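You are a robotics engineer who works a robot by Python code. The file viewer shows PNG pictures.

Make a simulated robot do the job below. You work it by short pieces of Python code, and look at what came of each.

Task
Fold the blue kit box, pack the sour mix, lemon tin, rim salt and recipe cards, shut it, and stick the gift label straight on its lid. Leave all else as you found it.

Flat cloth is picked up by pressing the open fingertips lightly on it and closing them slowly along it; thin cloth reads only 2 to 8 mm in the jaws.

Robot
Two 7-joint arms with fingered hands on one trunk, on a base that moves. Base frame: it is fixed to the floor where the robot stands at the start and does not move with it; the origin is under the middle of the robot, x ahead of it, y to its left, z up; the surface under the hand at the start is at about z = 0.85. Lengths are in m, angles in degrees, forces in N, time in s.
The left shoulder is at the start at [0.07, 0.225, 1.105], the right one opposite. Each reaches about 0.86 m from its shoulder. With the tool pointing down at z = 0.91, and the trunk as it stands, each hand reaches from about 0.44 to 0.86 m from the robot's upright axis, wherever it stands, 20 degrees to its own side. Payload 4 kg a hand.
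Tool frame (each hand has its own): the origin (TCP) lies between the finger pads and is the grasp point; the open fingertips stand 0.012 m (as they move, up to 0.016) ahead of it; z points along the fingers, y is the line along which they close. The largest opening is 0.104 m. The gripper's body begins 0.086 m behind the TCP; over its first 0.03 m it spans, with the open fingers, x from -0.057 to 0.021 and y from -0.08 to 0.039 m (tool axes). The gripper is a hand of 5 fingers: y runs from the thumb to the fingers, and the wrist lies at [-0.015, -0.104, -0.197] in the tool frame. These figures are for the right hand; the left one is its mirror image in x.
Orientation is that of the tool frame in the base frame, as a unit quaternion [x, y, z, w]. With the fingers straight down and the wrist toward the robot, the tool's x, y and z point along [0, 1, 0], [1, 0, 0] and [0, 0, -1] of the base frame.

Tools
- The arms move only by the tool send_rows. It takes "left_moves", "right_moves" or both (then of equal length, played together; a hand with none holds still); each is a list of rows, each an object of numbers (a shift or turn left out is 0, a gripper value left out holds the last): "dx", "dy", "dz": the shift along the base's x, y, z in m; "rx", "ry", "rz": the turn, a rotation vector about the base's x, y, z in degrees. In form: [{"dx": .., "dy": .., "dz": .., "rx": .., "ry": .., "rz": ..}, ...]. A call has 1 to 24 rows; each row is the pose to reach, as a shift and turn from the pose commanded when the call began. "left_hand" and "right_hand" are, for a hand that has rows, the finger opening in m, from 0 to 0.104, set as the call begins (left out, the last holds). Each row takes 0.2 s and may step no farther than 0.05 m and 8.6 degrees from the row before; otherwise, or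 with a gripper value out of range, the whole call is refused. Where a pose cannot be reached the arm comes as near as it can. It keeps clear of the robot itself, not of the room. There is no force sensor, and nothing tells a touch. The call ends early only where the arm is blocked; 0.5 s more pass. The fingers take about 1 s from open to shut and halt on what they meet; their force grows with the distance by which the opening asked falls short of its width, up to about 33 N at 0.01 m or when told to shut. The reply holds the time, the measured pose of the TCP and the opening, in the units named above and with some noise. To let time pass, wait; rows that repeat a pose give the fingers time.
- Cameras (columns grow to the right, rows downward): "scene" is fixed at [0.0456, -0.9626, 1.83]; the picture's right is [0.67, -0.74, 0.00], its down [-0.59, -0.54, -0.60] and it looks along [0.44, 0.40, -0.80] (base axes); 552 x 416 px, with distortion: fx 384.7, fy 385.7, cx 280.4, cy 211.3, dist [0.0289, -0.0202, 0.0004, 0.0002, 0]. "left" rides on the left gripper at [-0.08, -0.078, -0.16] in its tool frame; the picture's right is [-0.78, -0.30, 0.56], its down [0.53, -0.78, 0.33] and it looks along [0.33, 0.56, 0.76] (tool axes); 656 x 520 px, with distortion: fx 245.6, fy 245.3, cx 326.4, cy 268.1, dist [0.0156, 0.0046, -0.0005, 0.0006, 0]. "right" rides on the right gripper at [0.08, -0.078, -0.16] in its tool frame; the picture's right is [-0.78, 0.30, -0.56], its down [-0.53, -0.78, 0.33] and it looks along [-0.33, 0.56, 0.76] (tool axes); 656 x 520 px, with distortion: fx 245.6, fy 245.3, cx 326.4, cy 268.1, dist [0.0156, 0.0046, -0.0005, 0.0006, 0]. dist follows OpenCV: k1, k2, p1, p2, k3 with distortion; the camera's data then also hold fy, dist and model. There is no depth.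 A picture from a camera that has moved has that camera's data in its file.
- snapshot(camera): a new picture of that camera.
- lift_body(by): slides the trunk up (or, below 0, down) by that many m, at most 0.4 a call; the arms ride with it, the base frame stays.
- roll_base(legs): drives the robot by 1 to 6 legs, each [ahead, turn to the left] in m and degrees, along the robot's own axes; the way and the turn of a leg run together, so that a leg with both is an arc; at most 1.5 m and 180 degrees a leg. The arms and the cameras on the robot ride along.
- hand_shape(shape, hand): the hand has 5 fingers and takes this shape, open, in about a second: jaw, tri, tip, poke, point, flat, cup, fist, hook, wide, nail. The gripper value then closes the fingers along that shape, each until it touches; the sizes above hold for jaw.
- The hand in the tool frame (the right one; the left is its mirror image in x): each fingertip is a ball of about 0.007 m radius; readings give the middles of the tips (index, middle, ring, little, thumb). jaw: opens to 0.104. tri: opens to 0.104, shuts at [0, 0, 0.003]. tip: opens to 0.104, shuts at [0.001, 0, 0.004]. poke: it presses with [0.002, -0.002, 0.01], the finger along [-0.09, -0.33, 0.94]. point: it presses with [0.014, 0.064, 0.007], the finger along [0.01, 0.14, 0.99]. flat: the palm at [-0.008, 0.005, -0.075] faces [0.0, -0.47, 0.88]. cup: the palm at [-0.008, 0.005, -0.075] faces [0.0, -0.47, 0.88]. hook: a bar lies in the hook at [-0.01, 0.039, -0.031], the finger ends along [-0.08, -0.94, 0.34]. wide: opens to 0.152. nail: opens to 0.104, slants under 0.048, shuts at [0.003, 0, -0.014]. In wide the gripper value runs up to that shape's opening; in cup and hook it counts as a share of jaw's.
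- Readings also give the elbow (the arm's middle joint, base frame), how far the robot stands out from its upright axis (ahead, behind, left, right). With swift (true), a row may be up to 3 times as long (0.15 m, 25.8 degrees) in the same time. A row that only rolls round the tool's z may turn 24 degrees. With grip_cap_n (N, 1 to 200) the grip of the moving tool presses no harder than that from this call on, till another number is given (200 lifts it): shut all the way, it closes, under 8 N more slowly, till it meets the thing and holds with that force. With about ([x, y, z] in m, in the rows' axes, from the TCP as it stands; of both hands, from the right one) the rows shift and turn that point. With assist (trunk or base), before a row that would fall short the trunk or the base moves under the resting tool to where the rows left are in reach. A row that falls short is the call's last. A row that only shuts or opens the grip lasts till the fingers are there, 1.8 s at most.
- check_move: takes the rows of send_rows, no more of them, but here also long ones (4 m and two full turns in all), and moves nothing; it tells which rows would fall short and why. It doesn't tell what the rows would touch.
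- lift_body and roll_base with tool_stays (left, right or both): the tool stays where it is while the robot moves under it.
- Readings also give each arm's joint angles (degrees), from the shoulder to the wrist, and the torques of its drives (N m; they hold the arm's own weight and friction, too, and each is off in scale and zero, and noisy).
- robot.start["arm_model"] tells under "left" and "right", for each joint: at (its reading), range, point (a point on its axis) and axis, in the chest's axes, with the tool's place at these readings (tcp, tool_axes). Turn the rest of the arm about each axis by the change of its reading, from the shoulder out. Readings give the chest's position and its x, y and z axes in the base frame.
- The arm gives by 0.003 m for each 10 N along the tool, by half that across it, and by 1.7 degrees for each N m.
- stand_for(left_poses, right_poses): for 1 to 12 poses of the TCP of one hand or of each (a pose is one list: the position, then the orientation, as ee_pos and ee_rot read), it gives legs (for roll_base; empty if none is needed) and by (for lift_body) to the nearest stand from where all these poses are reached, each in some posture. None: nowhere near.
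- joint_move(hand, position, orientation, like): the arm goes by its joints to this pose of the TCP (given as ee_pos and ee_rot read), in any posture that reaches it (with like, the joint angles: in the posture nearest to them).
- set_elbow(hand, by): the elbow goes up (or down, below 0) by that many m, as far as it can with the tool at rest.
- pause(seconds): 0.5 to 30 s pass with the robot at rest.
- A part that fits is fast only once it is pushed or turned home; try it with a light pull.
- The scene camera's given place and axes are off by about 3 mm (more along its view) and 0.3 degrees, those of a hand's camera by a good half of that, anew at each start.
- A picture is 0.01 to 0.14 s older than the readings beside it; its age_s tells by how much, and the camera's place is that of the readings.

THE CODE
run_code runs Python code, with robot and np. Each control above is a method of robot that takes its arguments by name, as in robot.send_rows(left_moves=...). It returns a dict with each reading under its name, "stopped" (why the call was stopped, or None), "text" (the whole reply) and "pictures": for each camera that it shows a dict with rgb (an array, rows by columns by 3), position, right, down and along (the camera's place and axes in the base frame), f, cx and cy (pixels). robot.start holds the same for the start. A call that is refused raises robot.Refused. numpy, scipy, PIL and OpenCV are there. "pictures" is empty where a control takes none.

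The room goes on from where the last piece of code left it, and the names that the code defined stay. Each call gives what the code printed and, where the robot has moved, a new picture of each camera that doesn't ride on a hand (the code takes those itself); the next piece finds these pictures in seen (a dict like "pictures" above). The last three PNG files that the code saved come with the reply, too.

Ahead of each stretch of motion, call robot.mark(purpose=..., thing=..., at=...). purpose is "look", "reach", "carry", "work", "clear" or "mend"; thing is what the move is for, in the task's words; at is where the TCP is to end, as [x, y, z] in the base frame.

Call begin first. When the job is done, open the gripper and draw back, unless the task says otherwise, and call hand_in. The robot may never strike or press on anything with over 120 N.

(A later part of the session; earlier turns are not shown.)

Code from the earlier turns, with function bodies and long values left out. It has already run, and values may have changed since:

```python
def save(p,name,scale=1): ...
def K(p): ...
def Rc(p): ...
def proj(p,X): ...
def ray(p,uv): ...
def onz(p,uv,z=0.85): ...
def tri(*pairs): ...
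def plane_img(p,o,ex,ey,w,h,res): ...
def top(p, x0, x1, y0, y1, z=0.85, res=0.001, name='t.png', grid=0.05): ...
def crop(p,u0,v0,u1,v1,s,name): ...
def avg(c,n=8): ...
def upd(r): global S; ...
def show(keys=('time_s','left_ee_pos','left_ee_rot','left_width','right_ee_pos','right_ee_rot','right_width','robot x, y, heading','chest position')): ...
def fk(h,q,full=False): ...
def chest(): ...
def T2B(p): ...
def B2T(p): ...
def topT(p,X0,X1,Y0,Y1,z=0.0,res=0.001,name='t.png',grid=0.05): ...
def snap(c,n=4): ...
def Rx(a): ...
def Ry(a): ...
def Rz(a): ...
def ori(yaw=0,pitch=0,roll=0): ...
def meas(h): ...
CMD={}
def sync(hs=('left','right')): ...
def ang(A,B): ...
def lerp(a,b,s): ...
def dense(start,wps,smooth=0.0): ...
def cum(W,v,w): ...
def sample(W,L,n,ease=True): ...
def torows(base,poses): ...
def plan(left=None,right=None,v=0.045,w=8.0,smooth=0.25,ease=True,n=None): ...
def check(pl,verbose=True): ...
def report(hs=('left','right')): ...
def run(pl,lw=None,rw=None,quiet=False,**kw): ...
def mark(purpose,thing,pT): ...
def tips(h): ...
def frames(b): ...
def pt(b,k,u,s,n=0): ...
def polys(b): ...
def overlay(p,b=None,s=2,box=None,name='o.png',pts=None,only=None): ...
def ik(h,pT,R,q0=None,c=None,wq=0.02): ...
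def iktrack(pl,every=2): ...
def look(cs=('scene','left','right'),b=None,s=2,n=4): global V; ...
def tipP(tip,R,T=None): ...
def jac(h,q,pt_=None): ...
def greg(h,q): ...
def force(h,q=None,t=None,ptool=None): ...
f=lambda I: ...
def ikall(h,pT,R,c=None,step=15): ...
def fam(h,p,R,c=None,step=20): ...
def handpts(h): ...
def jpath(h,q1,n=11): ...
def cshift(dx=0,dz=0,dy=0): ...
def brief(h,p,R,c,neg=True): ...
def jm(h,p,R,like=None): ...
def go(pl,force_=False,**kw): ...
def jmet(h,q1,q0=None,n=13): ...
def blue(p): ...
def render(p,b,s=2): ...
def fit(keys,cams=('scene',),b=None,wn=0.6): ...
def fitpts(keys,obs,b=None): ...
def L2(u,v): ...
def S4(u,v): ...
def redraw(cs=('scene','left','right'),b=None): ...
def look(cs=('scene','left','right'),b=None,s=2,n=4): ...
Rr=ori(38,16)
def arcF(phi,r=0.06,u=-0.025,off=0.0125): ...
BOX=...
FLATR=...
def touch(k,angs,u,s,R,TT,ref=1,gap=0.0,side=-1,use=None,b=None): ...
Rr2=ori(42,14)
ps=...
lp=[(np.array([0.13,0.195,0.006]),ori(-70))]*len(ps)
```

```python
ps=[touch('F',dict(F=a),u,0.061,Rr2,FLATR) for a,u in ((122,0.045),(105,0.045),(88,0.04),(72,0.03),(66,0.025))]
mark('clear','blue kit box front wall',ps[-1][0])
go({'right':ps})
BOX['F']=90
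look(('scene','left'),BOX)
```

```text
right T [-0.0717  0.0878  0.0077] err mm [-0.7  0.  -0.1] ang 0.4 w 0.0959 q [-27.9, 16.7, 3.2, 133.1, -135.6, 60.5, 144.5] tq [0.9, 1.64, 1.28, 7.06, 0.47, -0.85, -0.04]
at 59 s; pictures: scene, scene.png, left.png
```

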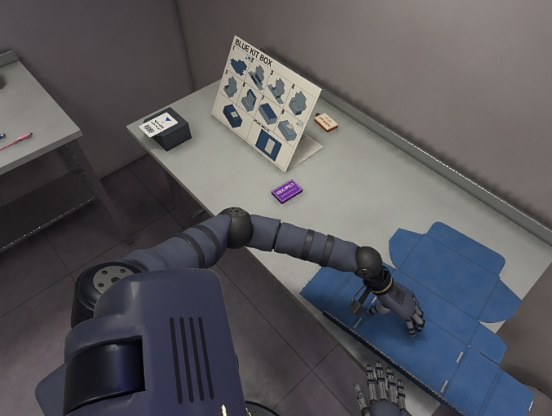

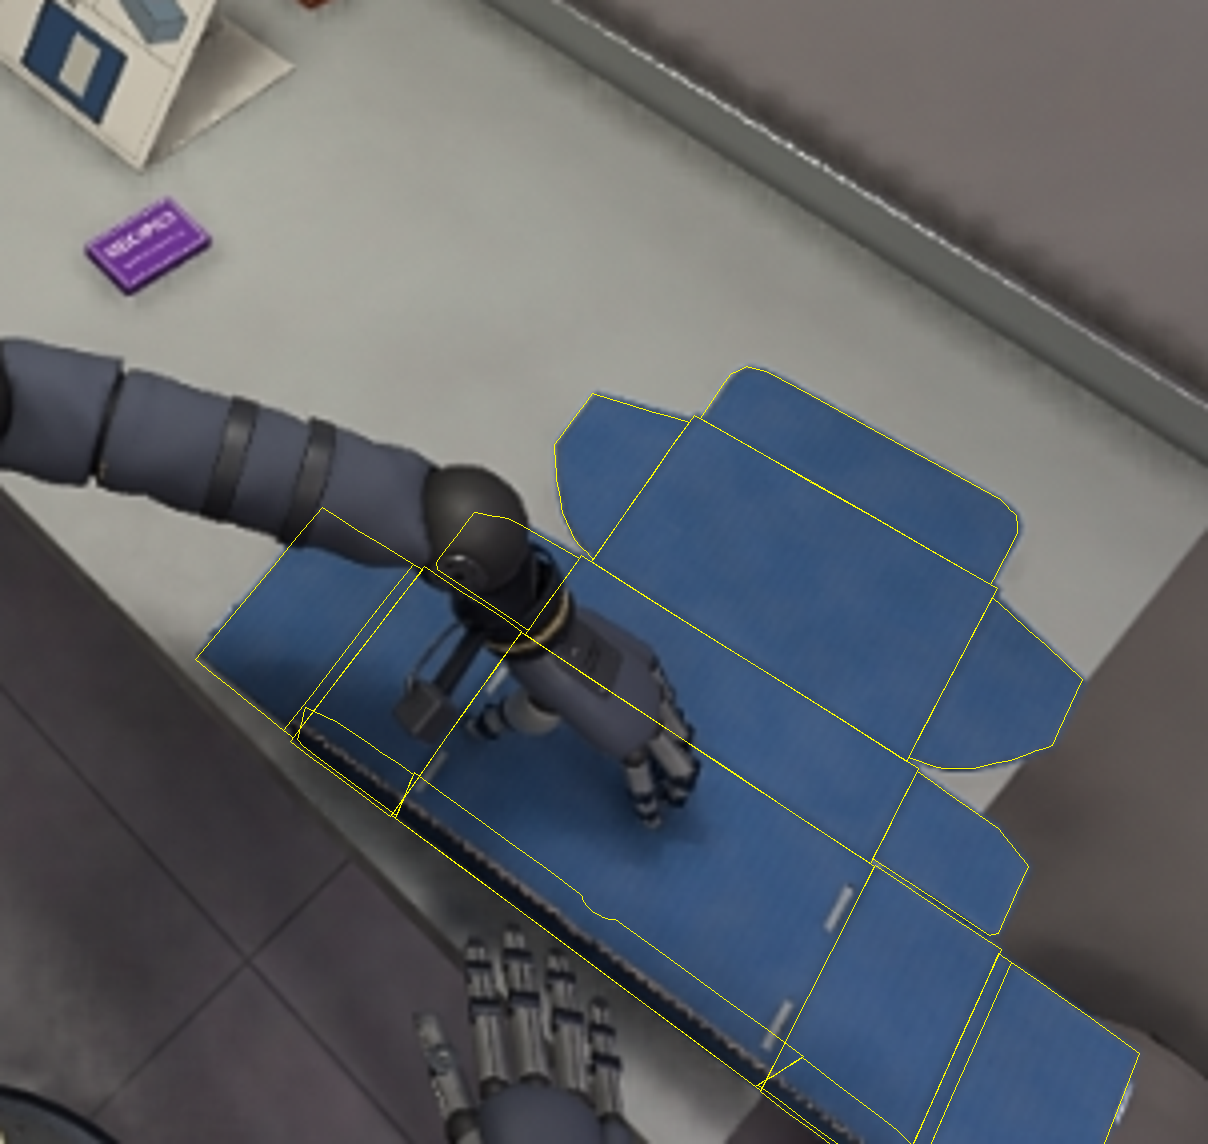

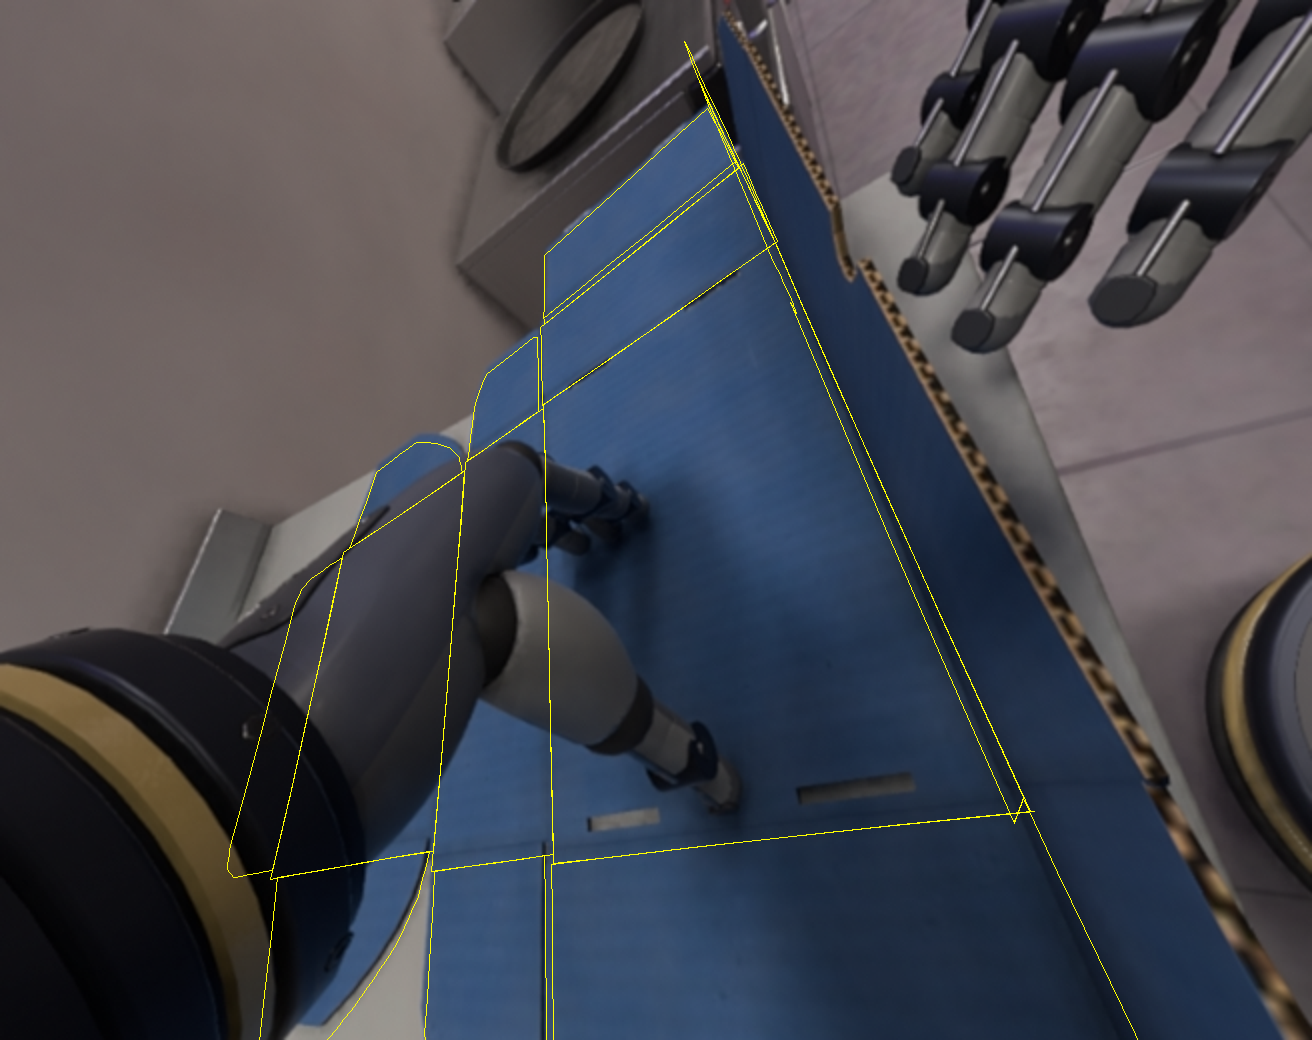

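```python
BOX=fitpts(['F'],[('left','F',0.011,0.0785,L2(866,263)),('left','F',-0.011,0.0785,L2(835,203)),('left','F',0.1225,0.0785,L2(1157,783))])
def zoomR(): overlay(V['right'],BOX,4,(230,40,500,300),'right.png')
zoomR()
```

```text
{'F': 78.4} [-4.9  1.9 -3.4  6.4  6.  13.1]
at 59 s; pictures: right.png
```

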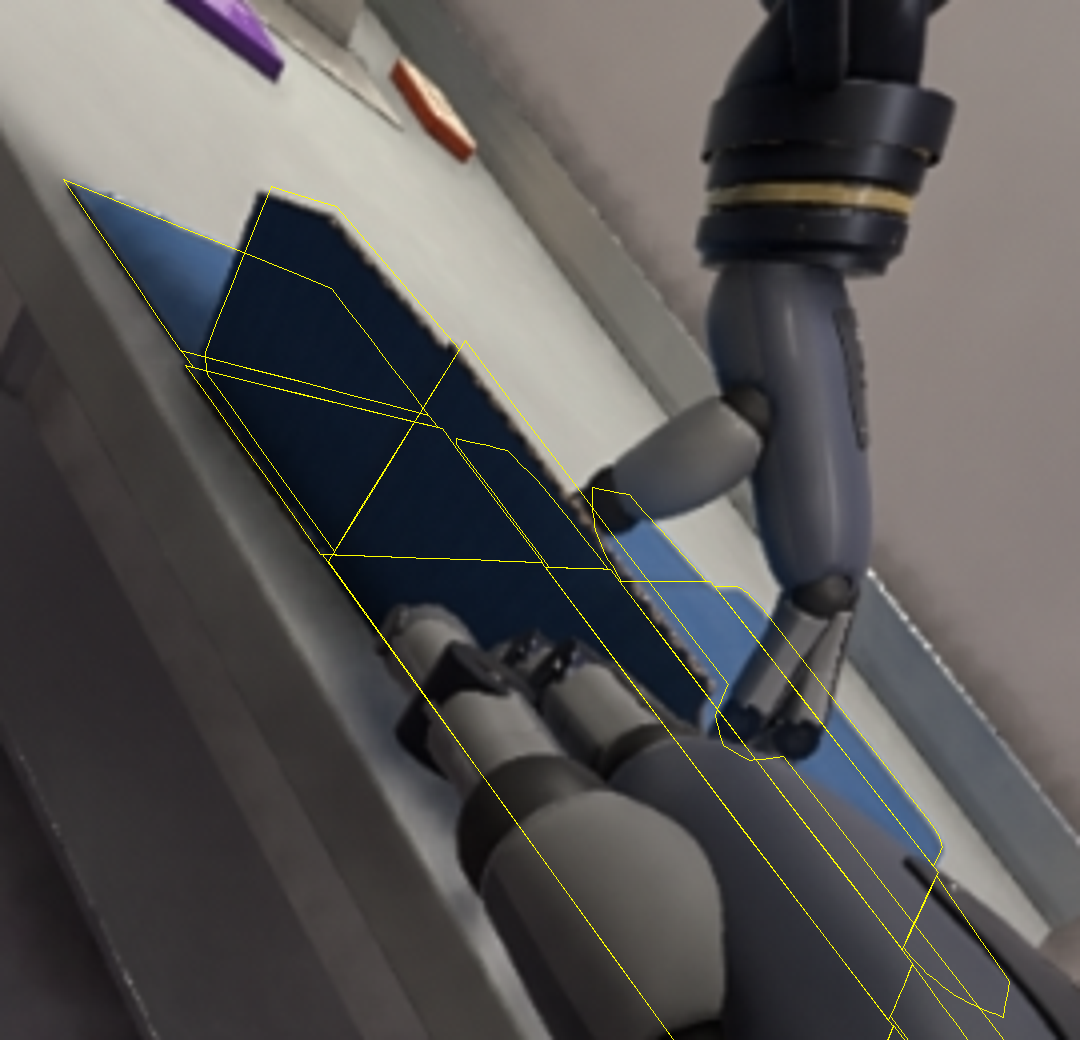

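```python
BOX['F']=77
def bpose(b): return np.array([b['x'],b['y'],0.]),Rz(b['yaw'])
def inbox(p,R=None,b=None):
    o,Q=bpose(b or BOX); return (o+Q@np.asarray(p,float),Q@R) if R is not None else o+Q@np.asarray(p,float)
def tobox(p,b=None):
    o,Q=bpose(b or BOX); return (np.asarray(p,float)-o)@Q
fk0=np.array([-0.0815-0.0145+0.002,-0.003,0.054])
a1=inbox(fk0+[0.0,0,0.05],ori(-62)); a2=inbox(fk0,ori(-62))
p0=CMD['left'][0]
pl=plan(left=[(p0+[0,0,0.09],ori(-66)),a1,a2],right=[([-0.12,0.02,0.03],ori(45,16)),([-0.11,-0.14,0.07],ori(55,25)),([-0.03,-0.27,0.06],ori(62,35))])
r=check(pl)
def rigid(b0,b1,s): 
    b=dict(b0); b.update({k:b0[k]+(b1[k]-b0[k])*s for k in ('x','y','yaw')}); return b
B1=dict(BOX); B1.update(x=0.135,y=0.15,yaw=-40)
ps=[inbox(fk0,ori(y)) for y in (-68,-74,-78)]+[inbox(fk0,ori(-79),rigid(BOX,B1,s)) for s in np.linspace(0.07,1,10)]
r=check({'left':pl['left'][::2]+ps})
iktrack({'left':pl['left']+ps},4)
JL=np.array([[-0.0067,0.058,0.0018],[0.0107,0.059,0.0038],[0.0285,0.0602,-0.0004],[0.0439,0.0572,-0.0192],[0.0002,-0.0586,0.0017]])
print(np.round(tobox(a2[0]+JL@a2[1].T),3)); print(np.round([tobox(p+R@JL[4]) for p,R in pl['left']],3))
```

```text
every row is in reach
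left fingertips at the last pose, as now bent (base frame): [[0.436, -1.037, 0.901], [0.452, -1.029, 0.901], [0.467, -1.021, 0.904], [0.478, -1.011, 0.923], [0.381, -0.933, 0.903]]
right fingertips at the last pose, as now bent (base frame): [[0.33, -1.308, 0.986], [0.356, -1.311, 0.986], [0.369, -1.332, 0.982], [0.373, -1.364, 0.979], [0.282, -1.33, 0.981]]
every row is in reach
left fingertips at the last pose, as now bent (base frame): [[0.404, -0.945, 0.901], [0.418, -0.956, 0.901], [0.431, -0.966, 0.904], [0.445, -0.972, 0.923], [0.477, -0.851, 0.903]]
left 0 [ 63  15 -82  75  74 -48 -15] e 0.0 0.0 elbow [-0.07  0.55  0.26] wrist [0.11 0.3  0.21]
left 4 [ 68  16 -80  89  64 -56   8] e 0.0 0.0 elbow [-0.06  0.56  0.29] wrist [0.07 0.27 0.29]
left 8 [ 64  10 -83  98  44 -63  34] e 0.0 0.0 elbow [-0.06  0.52  0.26] wrist [-0.01  0.22  0.28]
left 12 [ 63  11 -86  93  53 -55  18] e 0.0 0.0 elbow [-0.06  0.53  0.26] wrist [0.01 0.22 0.25]
left 16 [ 65  14 -85  90  73 -52 -13] e 0.0 0.0 elbow [-0.06  0.54  0.27] wrist [0.04 0.25 0.25]
left 20 [ 65  16 -81  83  92 -61 -47] e 0.0 0.0 elbow [-0.07  0.55  0.27] wrist [0.09 0.28 0.25]
left 23 [ 66  14 -79  73 100 -72 -69] e 0.0 0.0 elbow [-0.06  0.54  0.27] wrist [0.12 0.29 0.25]
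[[-0.073 -0.057  0.052]
 [-0.057 -0.05   0.05 ]
 [-0.041 -0.043  0.054]
 [-0.028 -0.033  0.073]
 [-0.121  0.049  0.052]]
[[-0.004  0.112  0.016]
 [-0.005  0.112  0.039]
 [-0.008  0.11   0.062]
 [-0.02   0.105  0.083]
 [-0.04   0.094  0.094]
 [-0.062  0.082  0.098]
 [-0.085  0.069  0.099]
 [-0.107  0.057  0.095]
 [-0.121  0.049  0.078]
 [-0.121  0.049  0.06 ]
 [-0.121  0.049  0.052]]
at 59 s; pictures: scene
```

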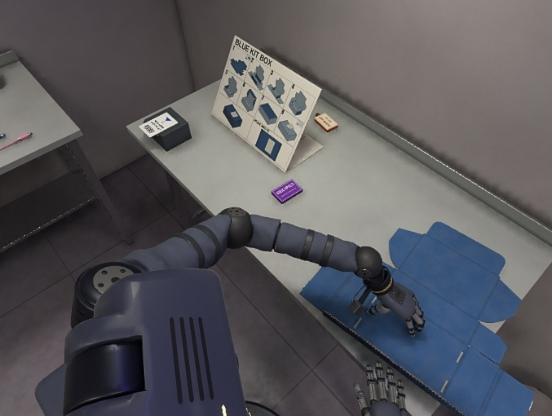

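```python
a1=inbox(fk0+[0.0,0,0.06],ori(-62))
pl=plan(left=[(p0+[0,0,0.10],ori(-66)),a1,a2],right=[([-0.12,0.02,0.03],ori(45,16)),([-0.11,-0.14,0.07],ori(55,25)),([-0.03,-0.27,0.06],ori(62,35))])
mark('reach','blue kit box front wall',a2[0])
go(pl)
look(('scene','left','right'),BOX)
```

```text
left T [0.0383 0.1229 0.0547] err mm [-0.3  0.6  0.7] ang 0.4 w 0.0988 q [62.1, 10.5, -86.2, 96.7, 41.7, -60.3, 35.7] tq [14.35, -0.96, 6.03, 2.74, -0.23, 0.68, 0.03]
right T [-0.0294 -0.2727  0.0604] err mm [ 0.6 -2.7  0.4] ang 0.1 w 0.0959 q [-4.6, 54.7, 21.8, 54.7, -57.1, 98.1, 78.2] tq [5.03, 15.82, 4.74, 3.71, 1.16, 0.27, -0.1]
at 61 s; pictures: scene, scene.png, left.png, right.png
```

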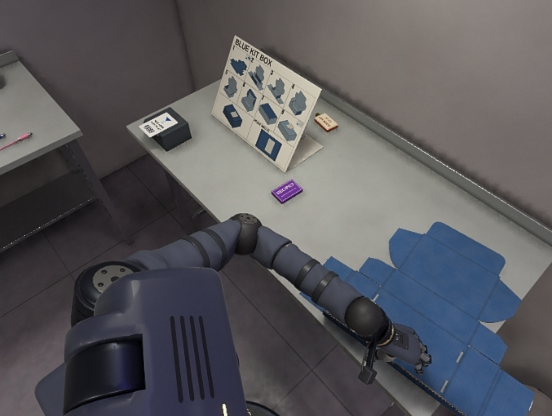

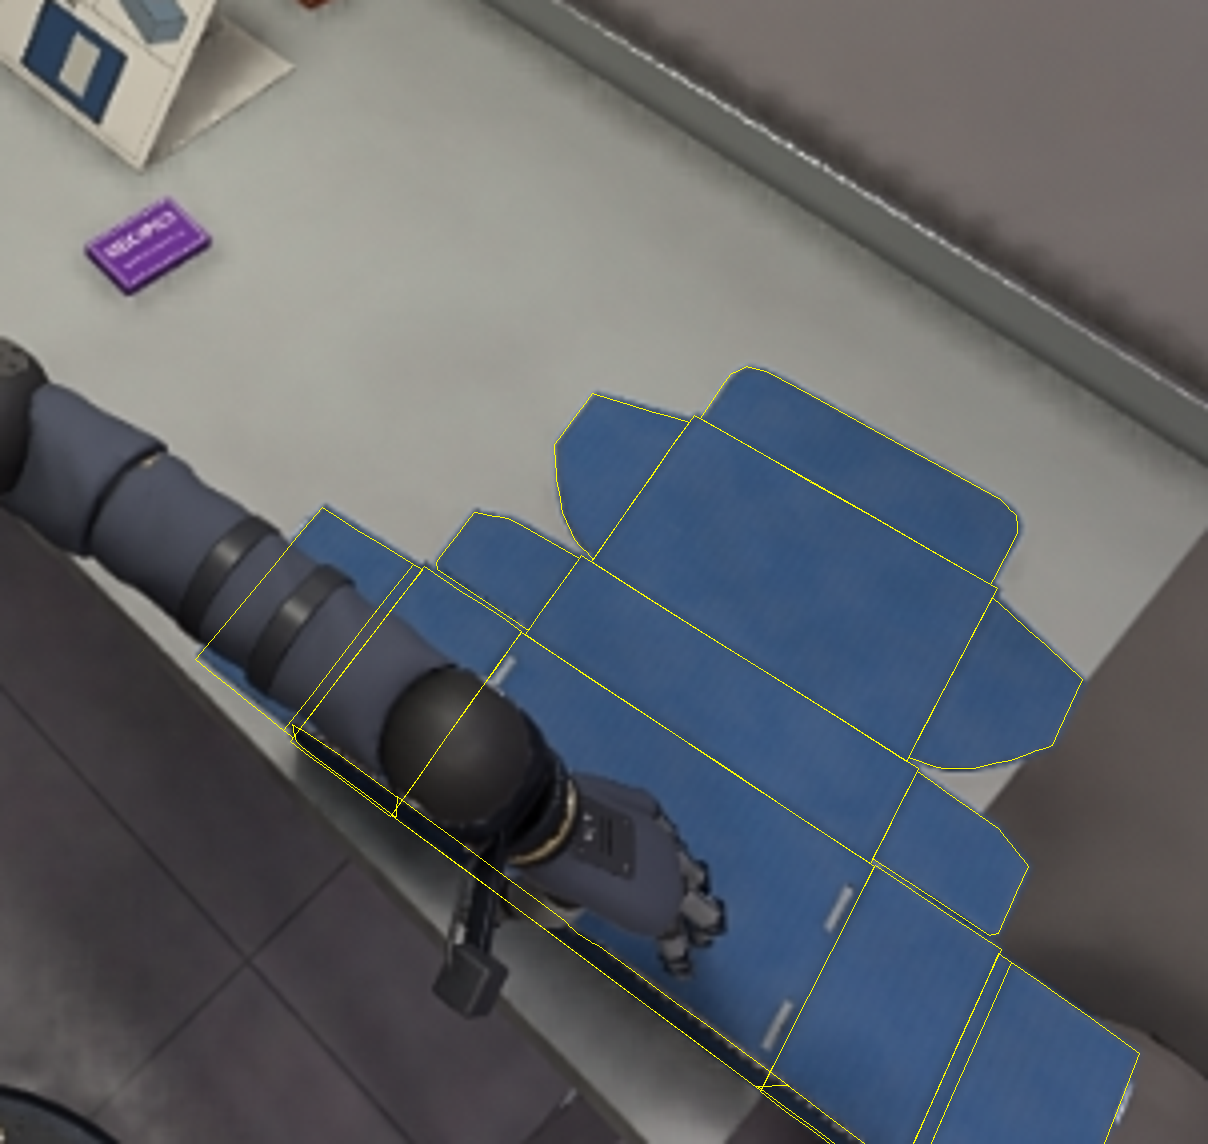

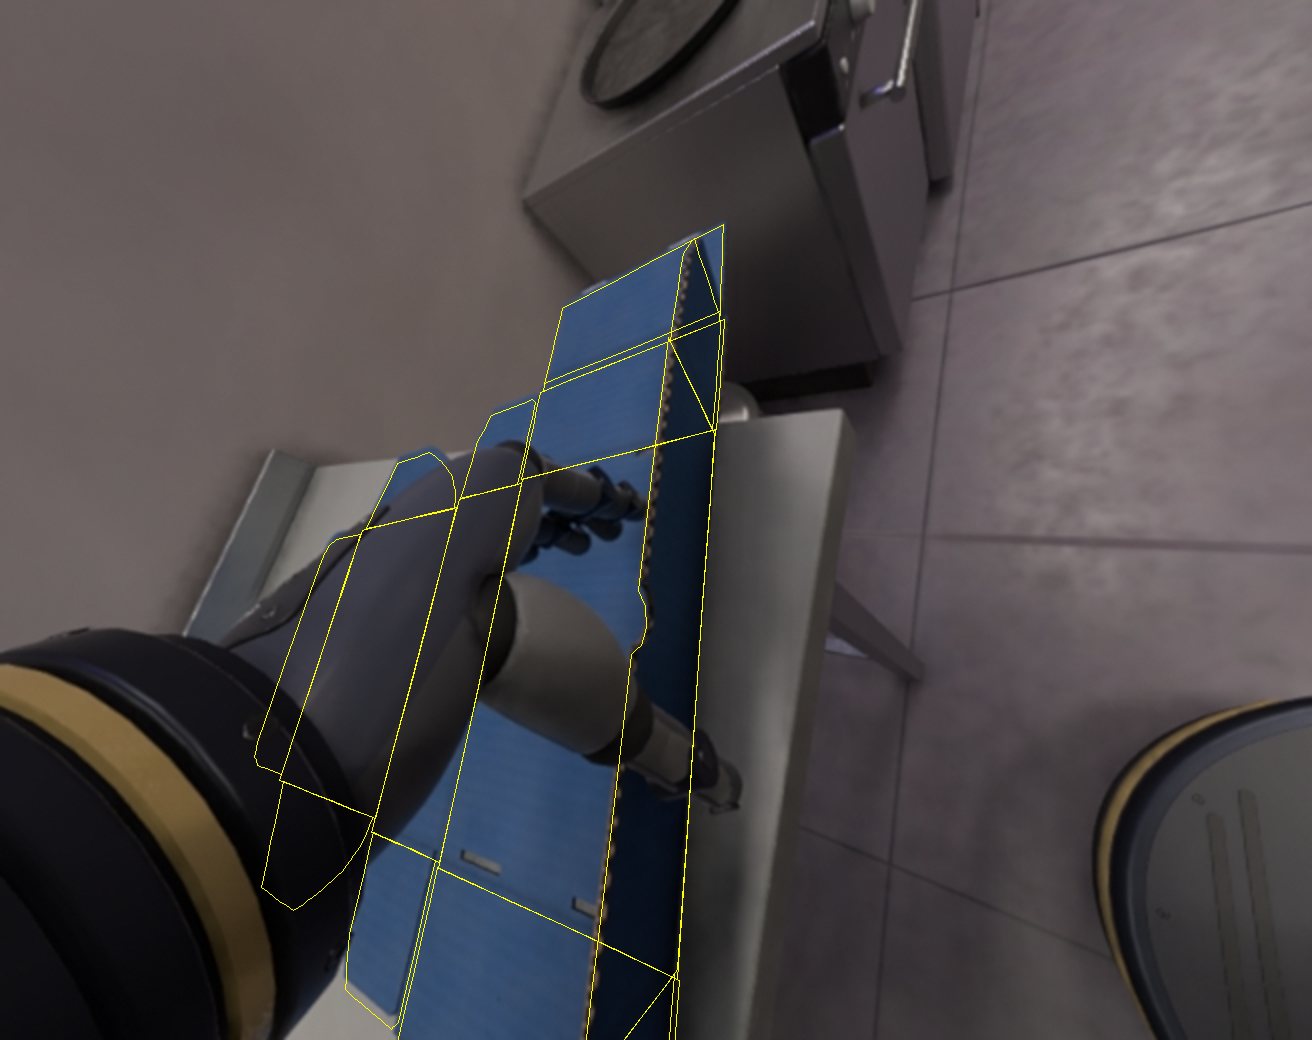

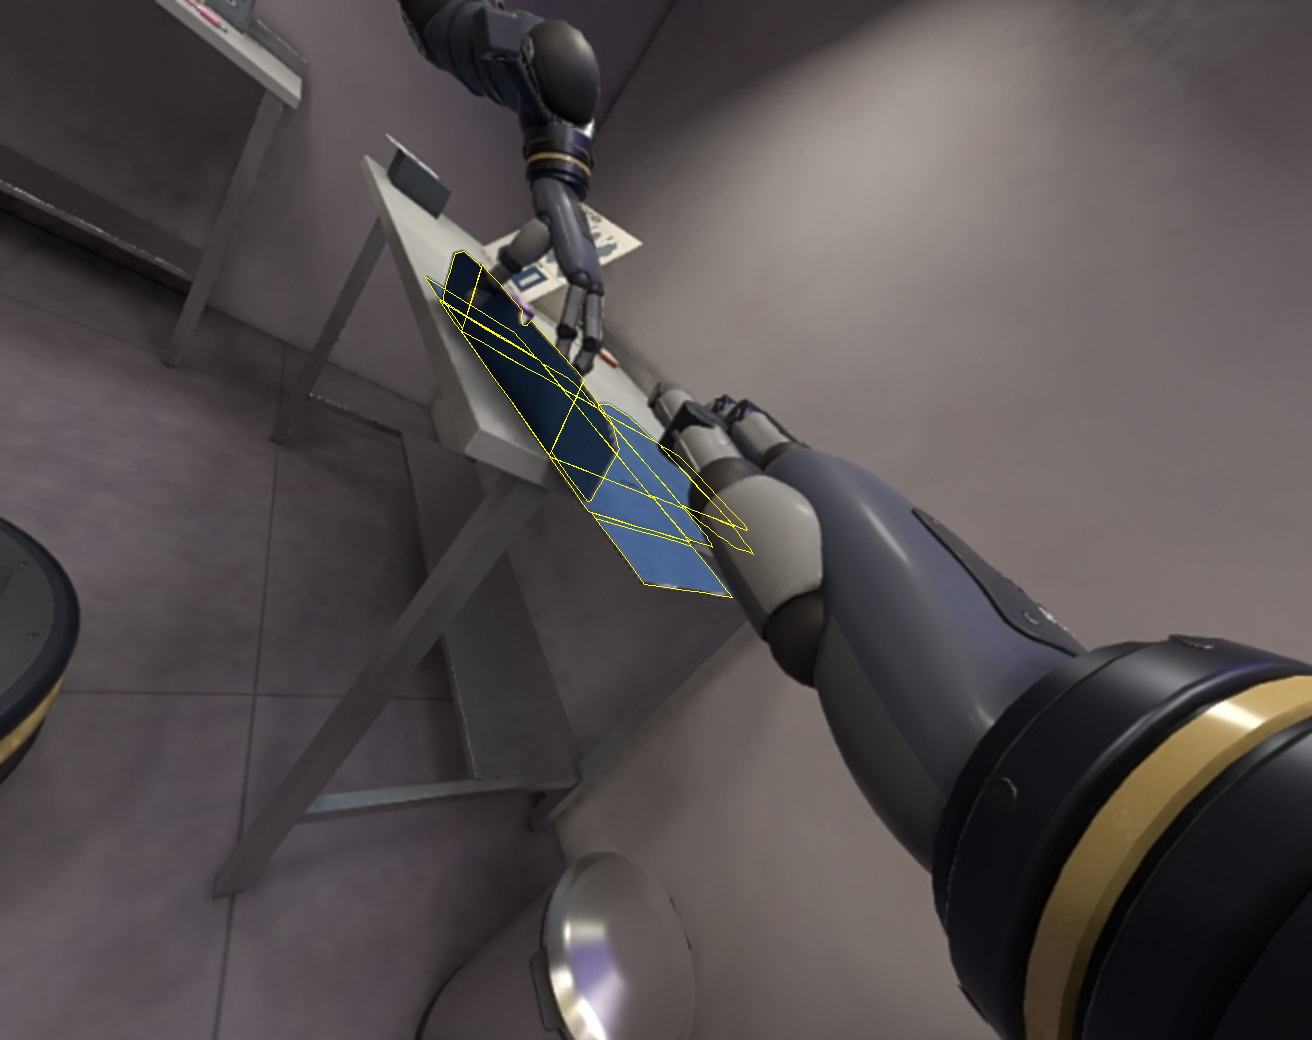

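```python
Bs=dict(BOX)
ps=[inbox(fk0,ori(y)) for y in (-67,-73,-78)]+[inbox(fk0,ori(-79),rigid(Bs,B1,s)) for s in np.linspace(0.08,0.5,6)]
mark('carry','blue kit box',inbox(fk0,None,B1))
go({'left':ps}); print(force('left'))
BOX=rigid(Bs,B1,0.5); look((),BOX); BOX=fit(['x','y','yaw']); print(rigid(Bs,B1,0.5)); redraw(('scene','left'))
```

```text
left T [0.0418 0.1685 0.0541] err mm [0.1 1.3 0.1] ang 0.2 w 0.096 q [67.4, 16.3, -86.6, 87.5, 86.5, -52.9, -31.4] tq [15.16, -1.24, 6.49, 1.51, 0.51, 0.62, -0.08]
[-0.5  1.1  1.7]
{'x': 0.1292, 'y': 0.1414, 'yaw': -18.9} 7044
{'x': 0.133, 'y': 0.1449, 'z': 0.002, 'yaw': -15.549999999999999, 'rx': 0.0, 'ry': 0.0, 'F': 77, 'B': 0, 'L': 0, 'T': 0, 'FL': 0, 'FR': 0, 'BL': 0, 'BR': 0, 'LL': 0, 'LR': 0, 'SL': 0, 'SR': 0, 'PL': 0, 'PR': 0, 'IL': 0, 'IR': 0}
at 66 s; pictures: scene, scene.png, left.png
```

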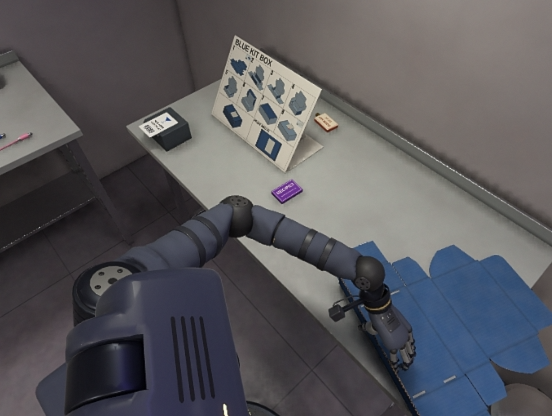

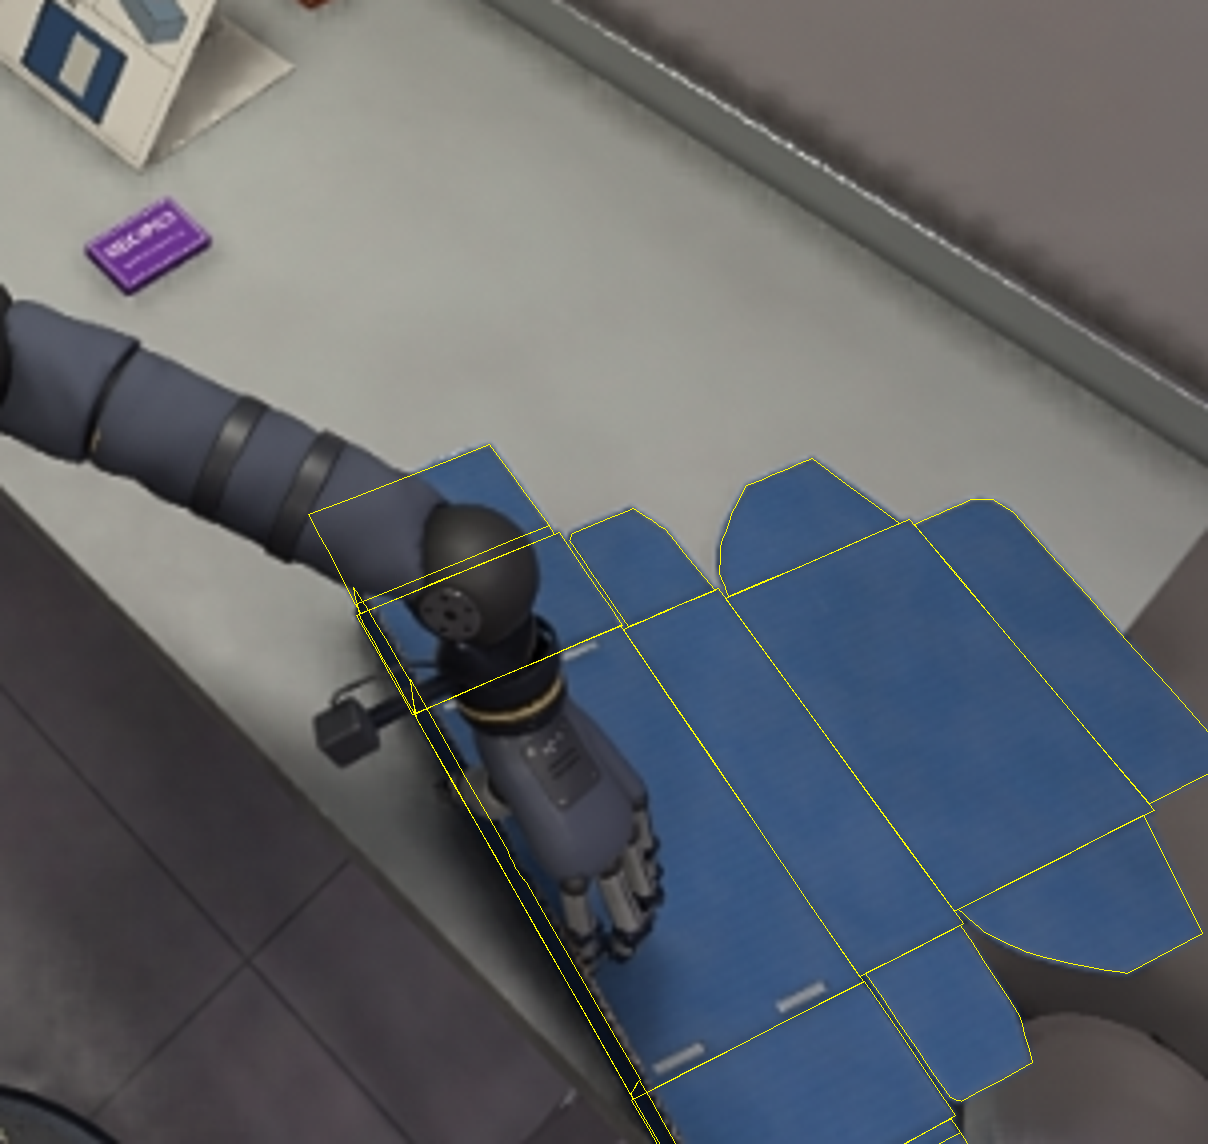

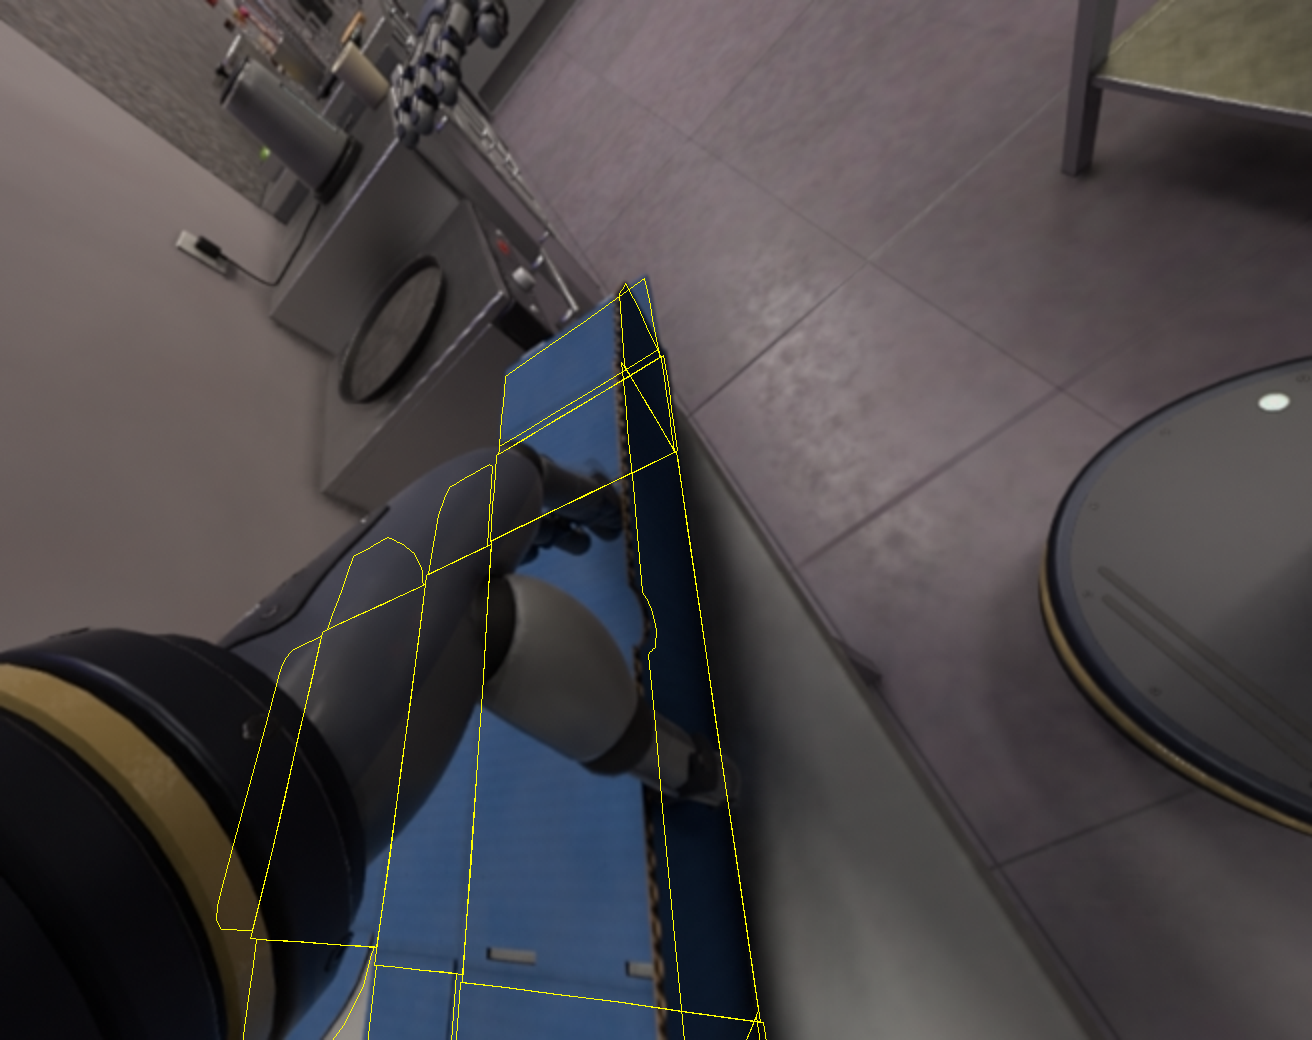

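```python
Bs=dict(BOX); B1=dict(BOX); B1.update(x=0.135,y=0.148,yaw=-41)
g=tobox(CMD['left'][0]); Rg=Rz(-BOX['yaw'])@CMD['left'][1]
ps=[inbox(g,Rg,rigid(Bs,B1,s)) for s in (0.12,0.32,0.54,0.76,0.93,1)]
mark('carry','blue kit box',ps[-1][0])
go({'left':ps})
BOX=B1; look((),BOX); BOX=fit(['x','y','yaw']); redraw()
```

```text
left T [0.0641 0.2045 0.053 ] err mm [ 0.6 -0.3 -1. ] ang 0.2 w 0.0907 q [67.2, 14.2, -81.8, 74.1, 101.9, -68.6, -66.8] tq [16.55, -1.0, 5.92, 1.11, 0.9, 0.21, -0.12]
{'x': 0.1367, 'y': 0.1488, 'yaw': -40.2} 6745
at 69 s; pictures: scene, scene.png, left.png, right.png
```

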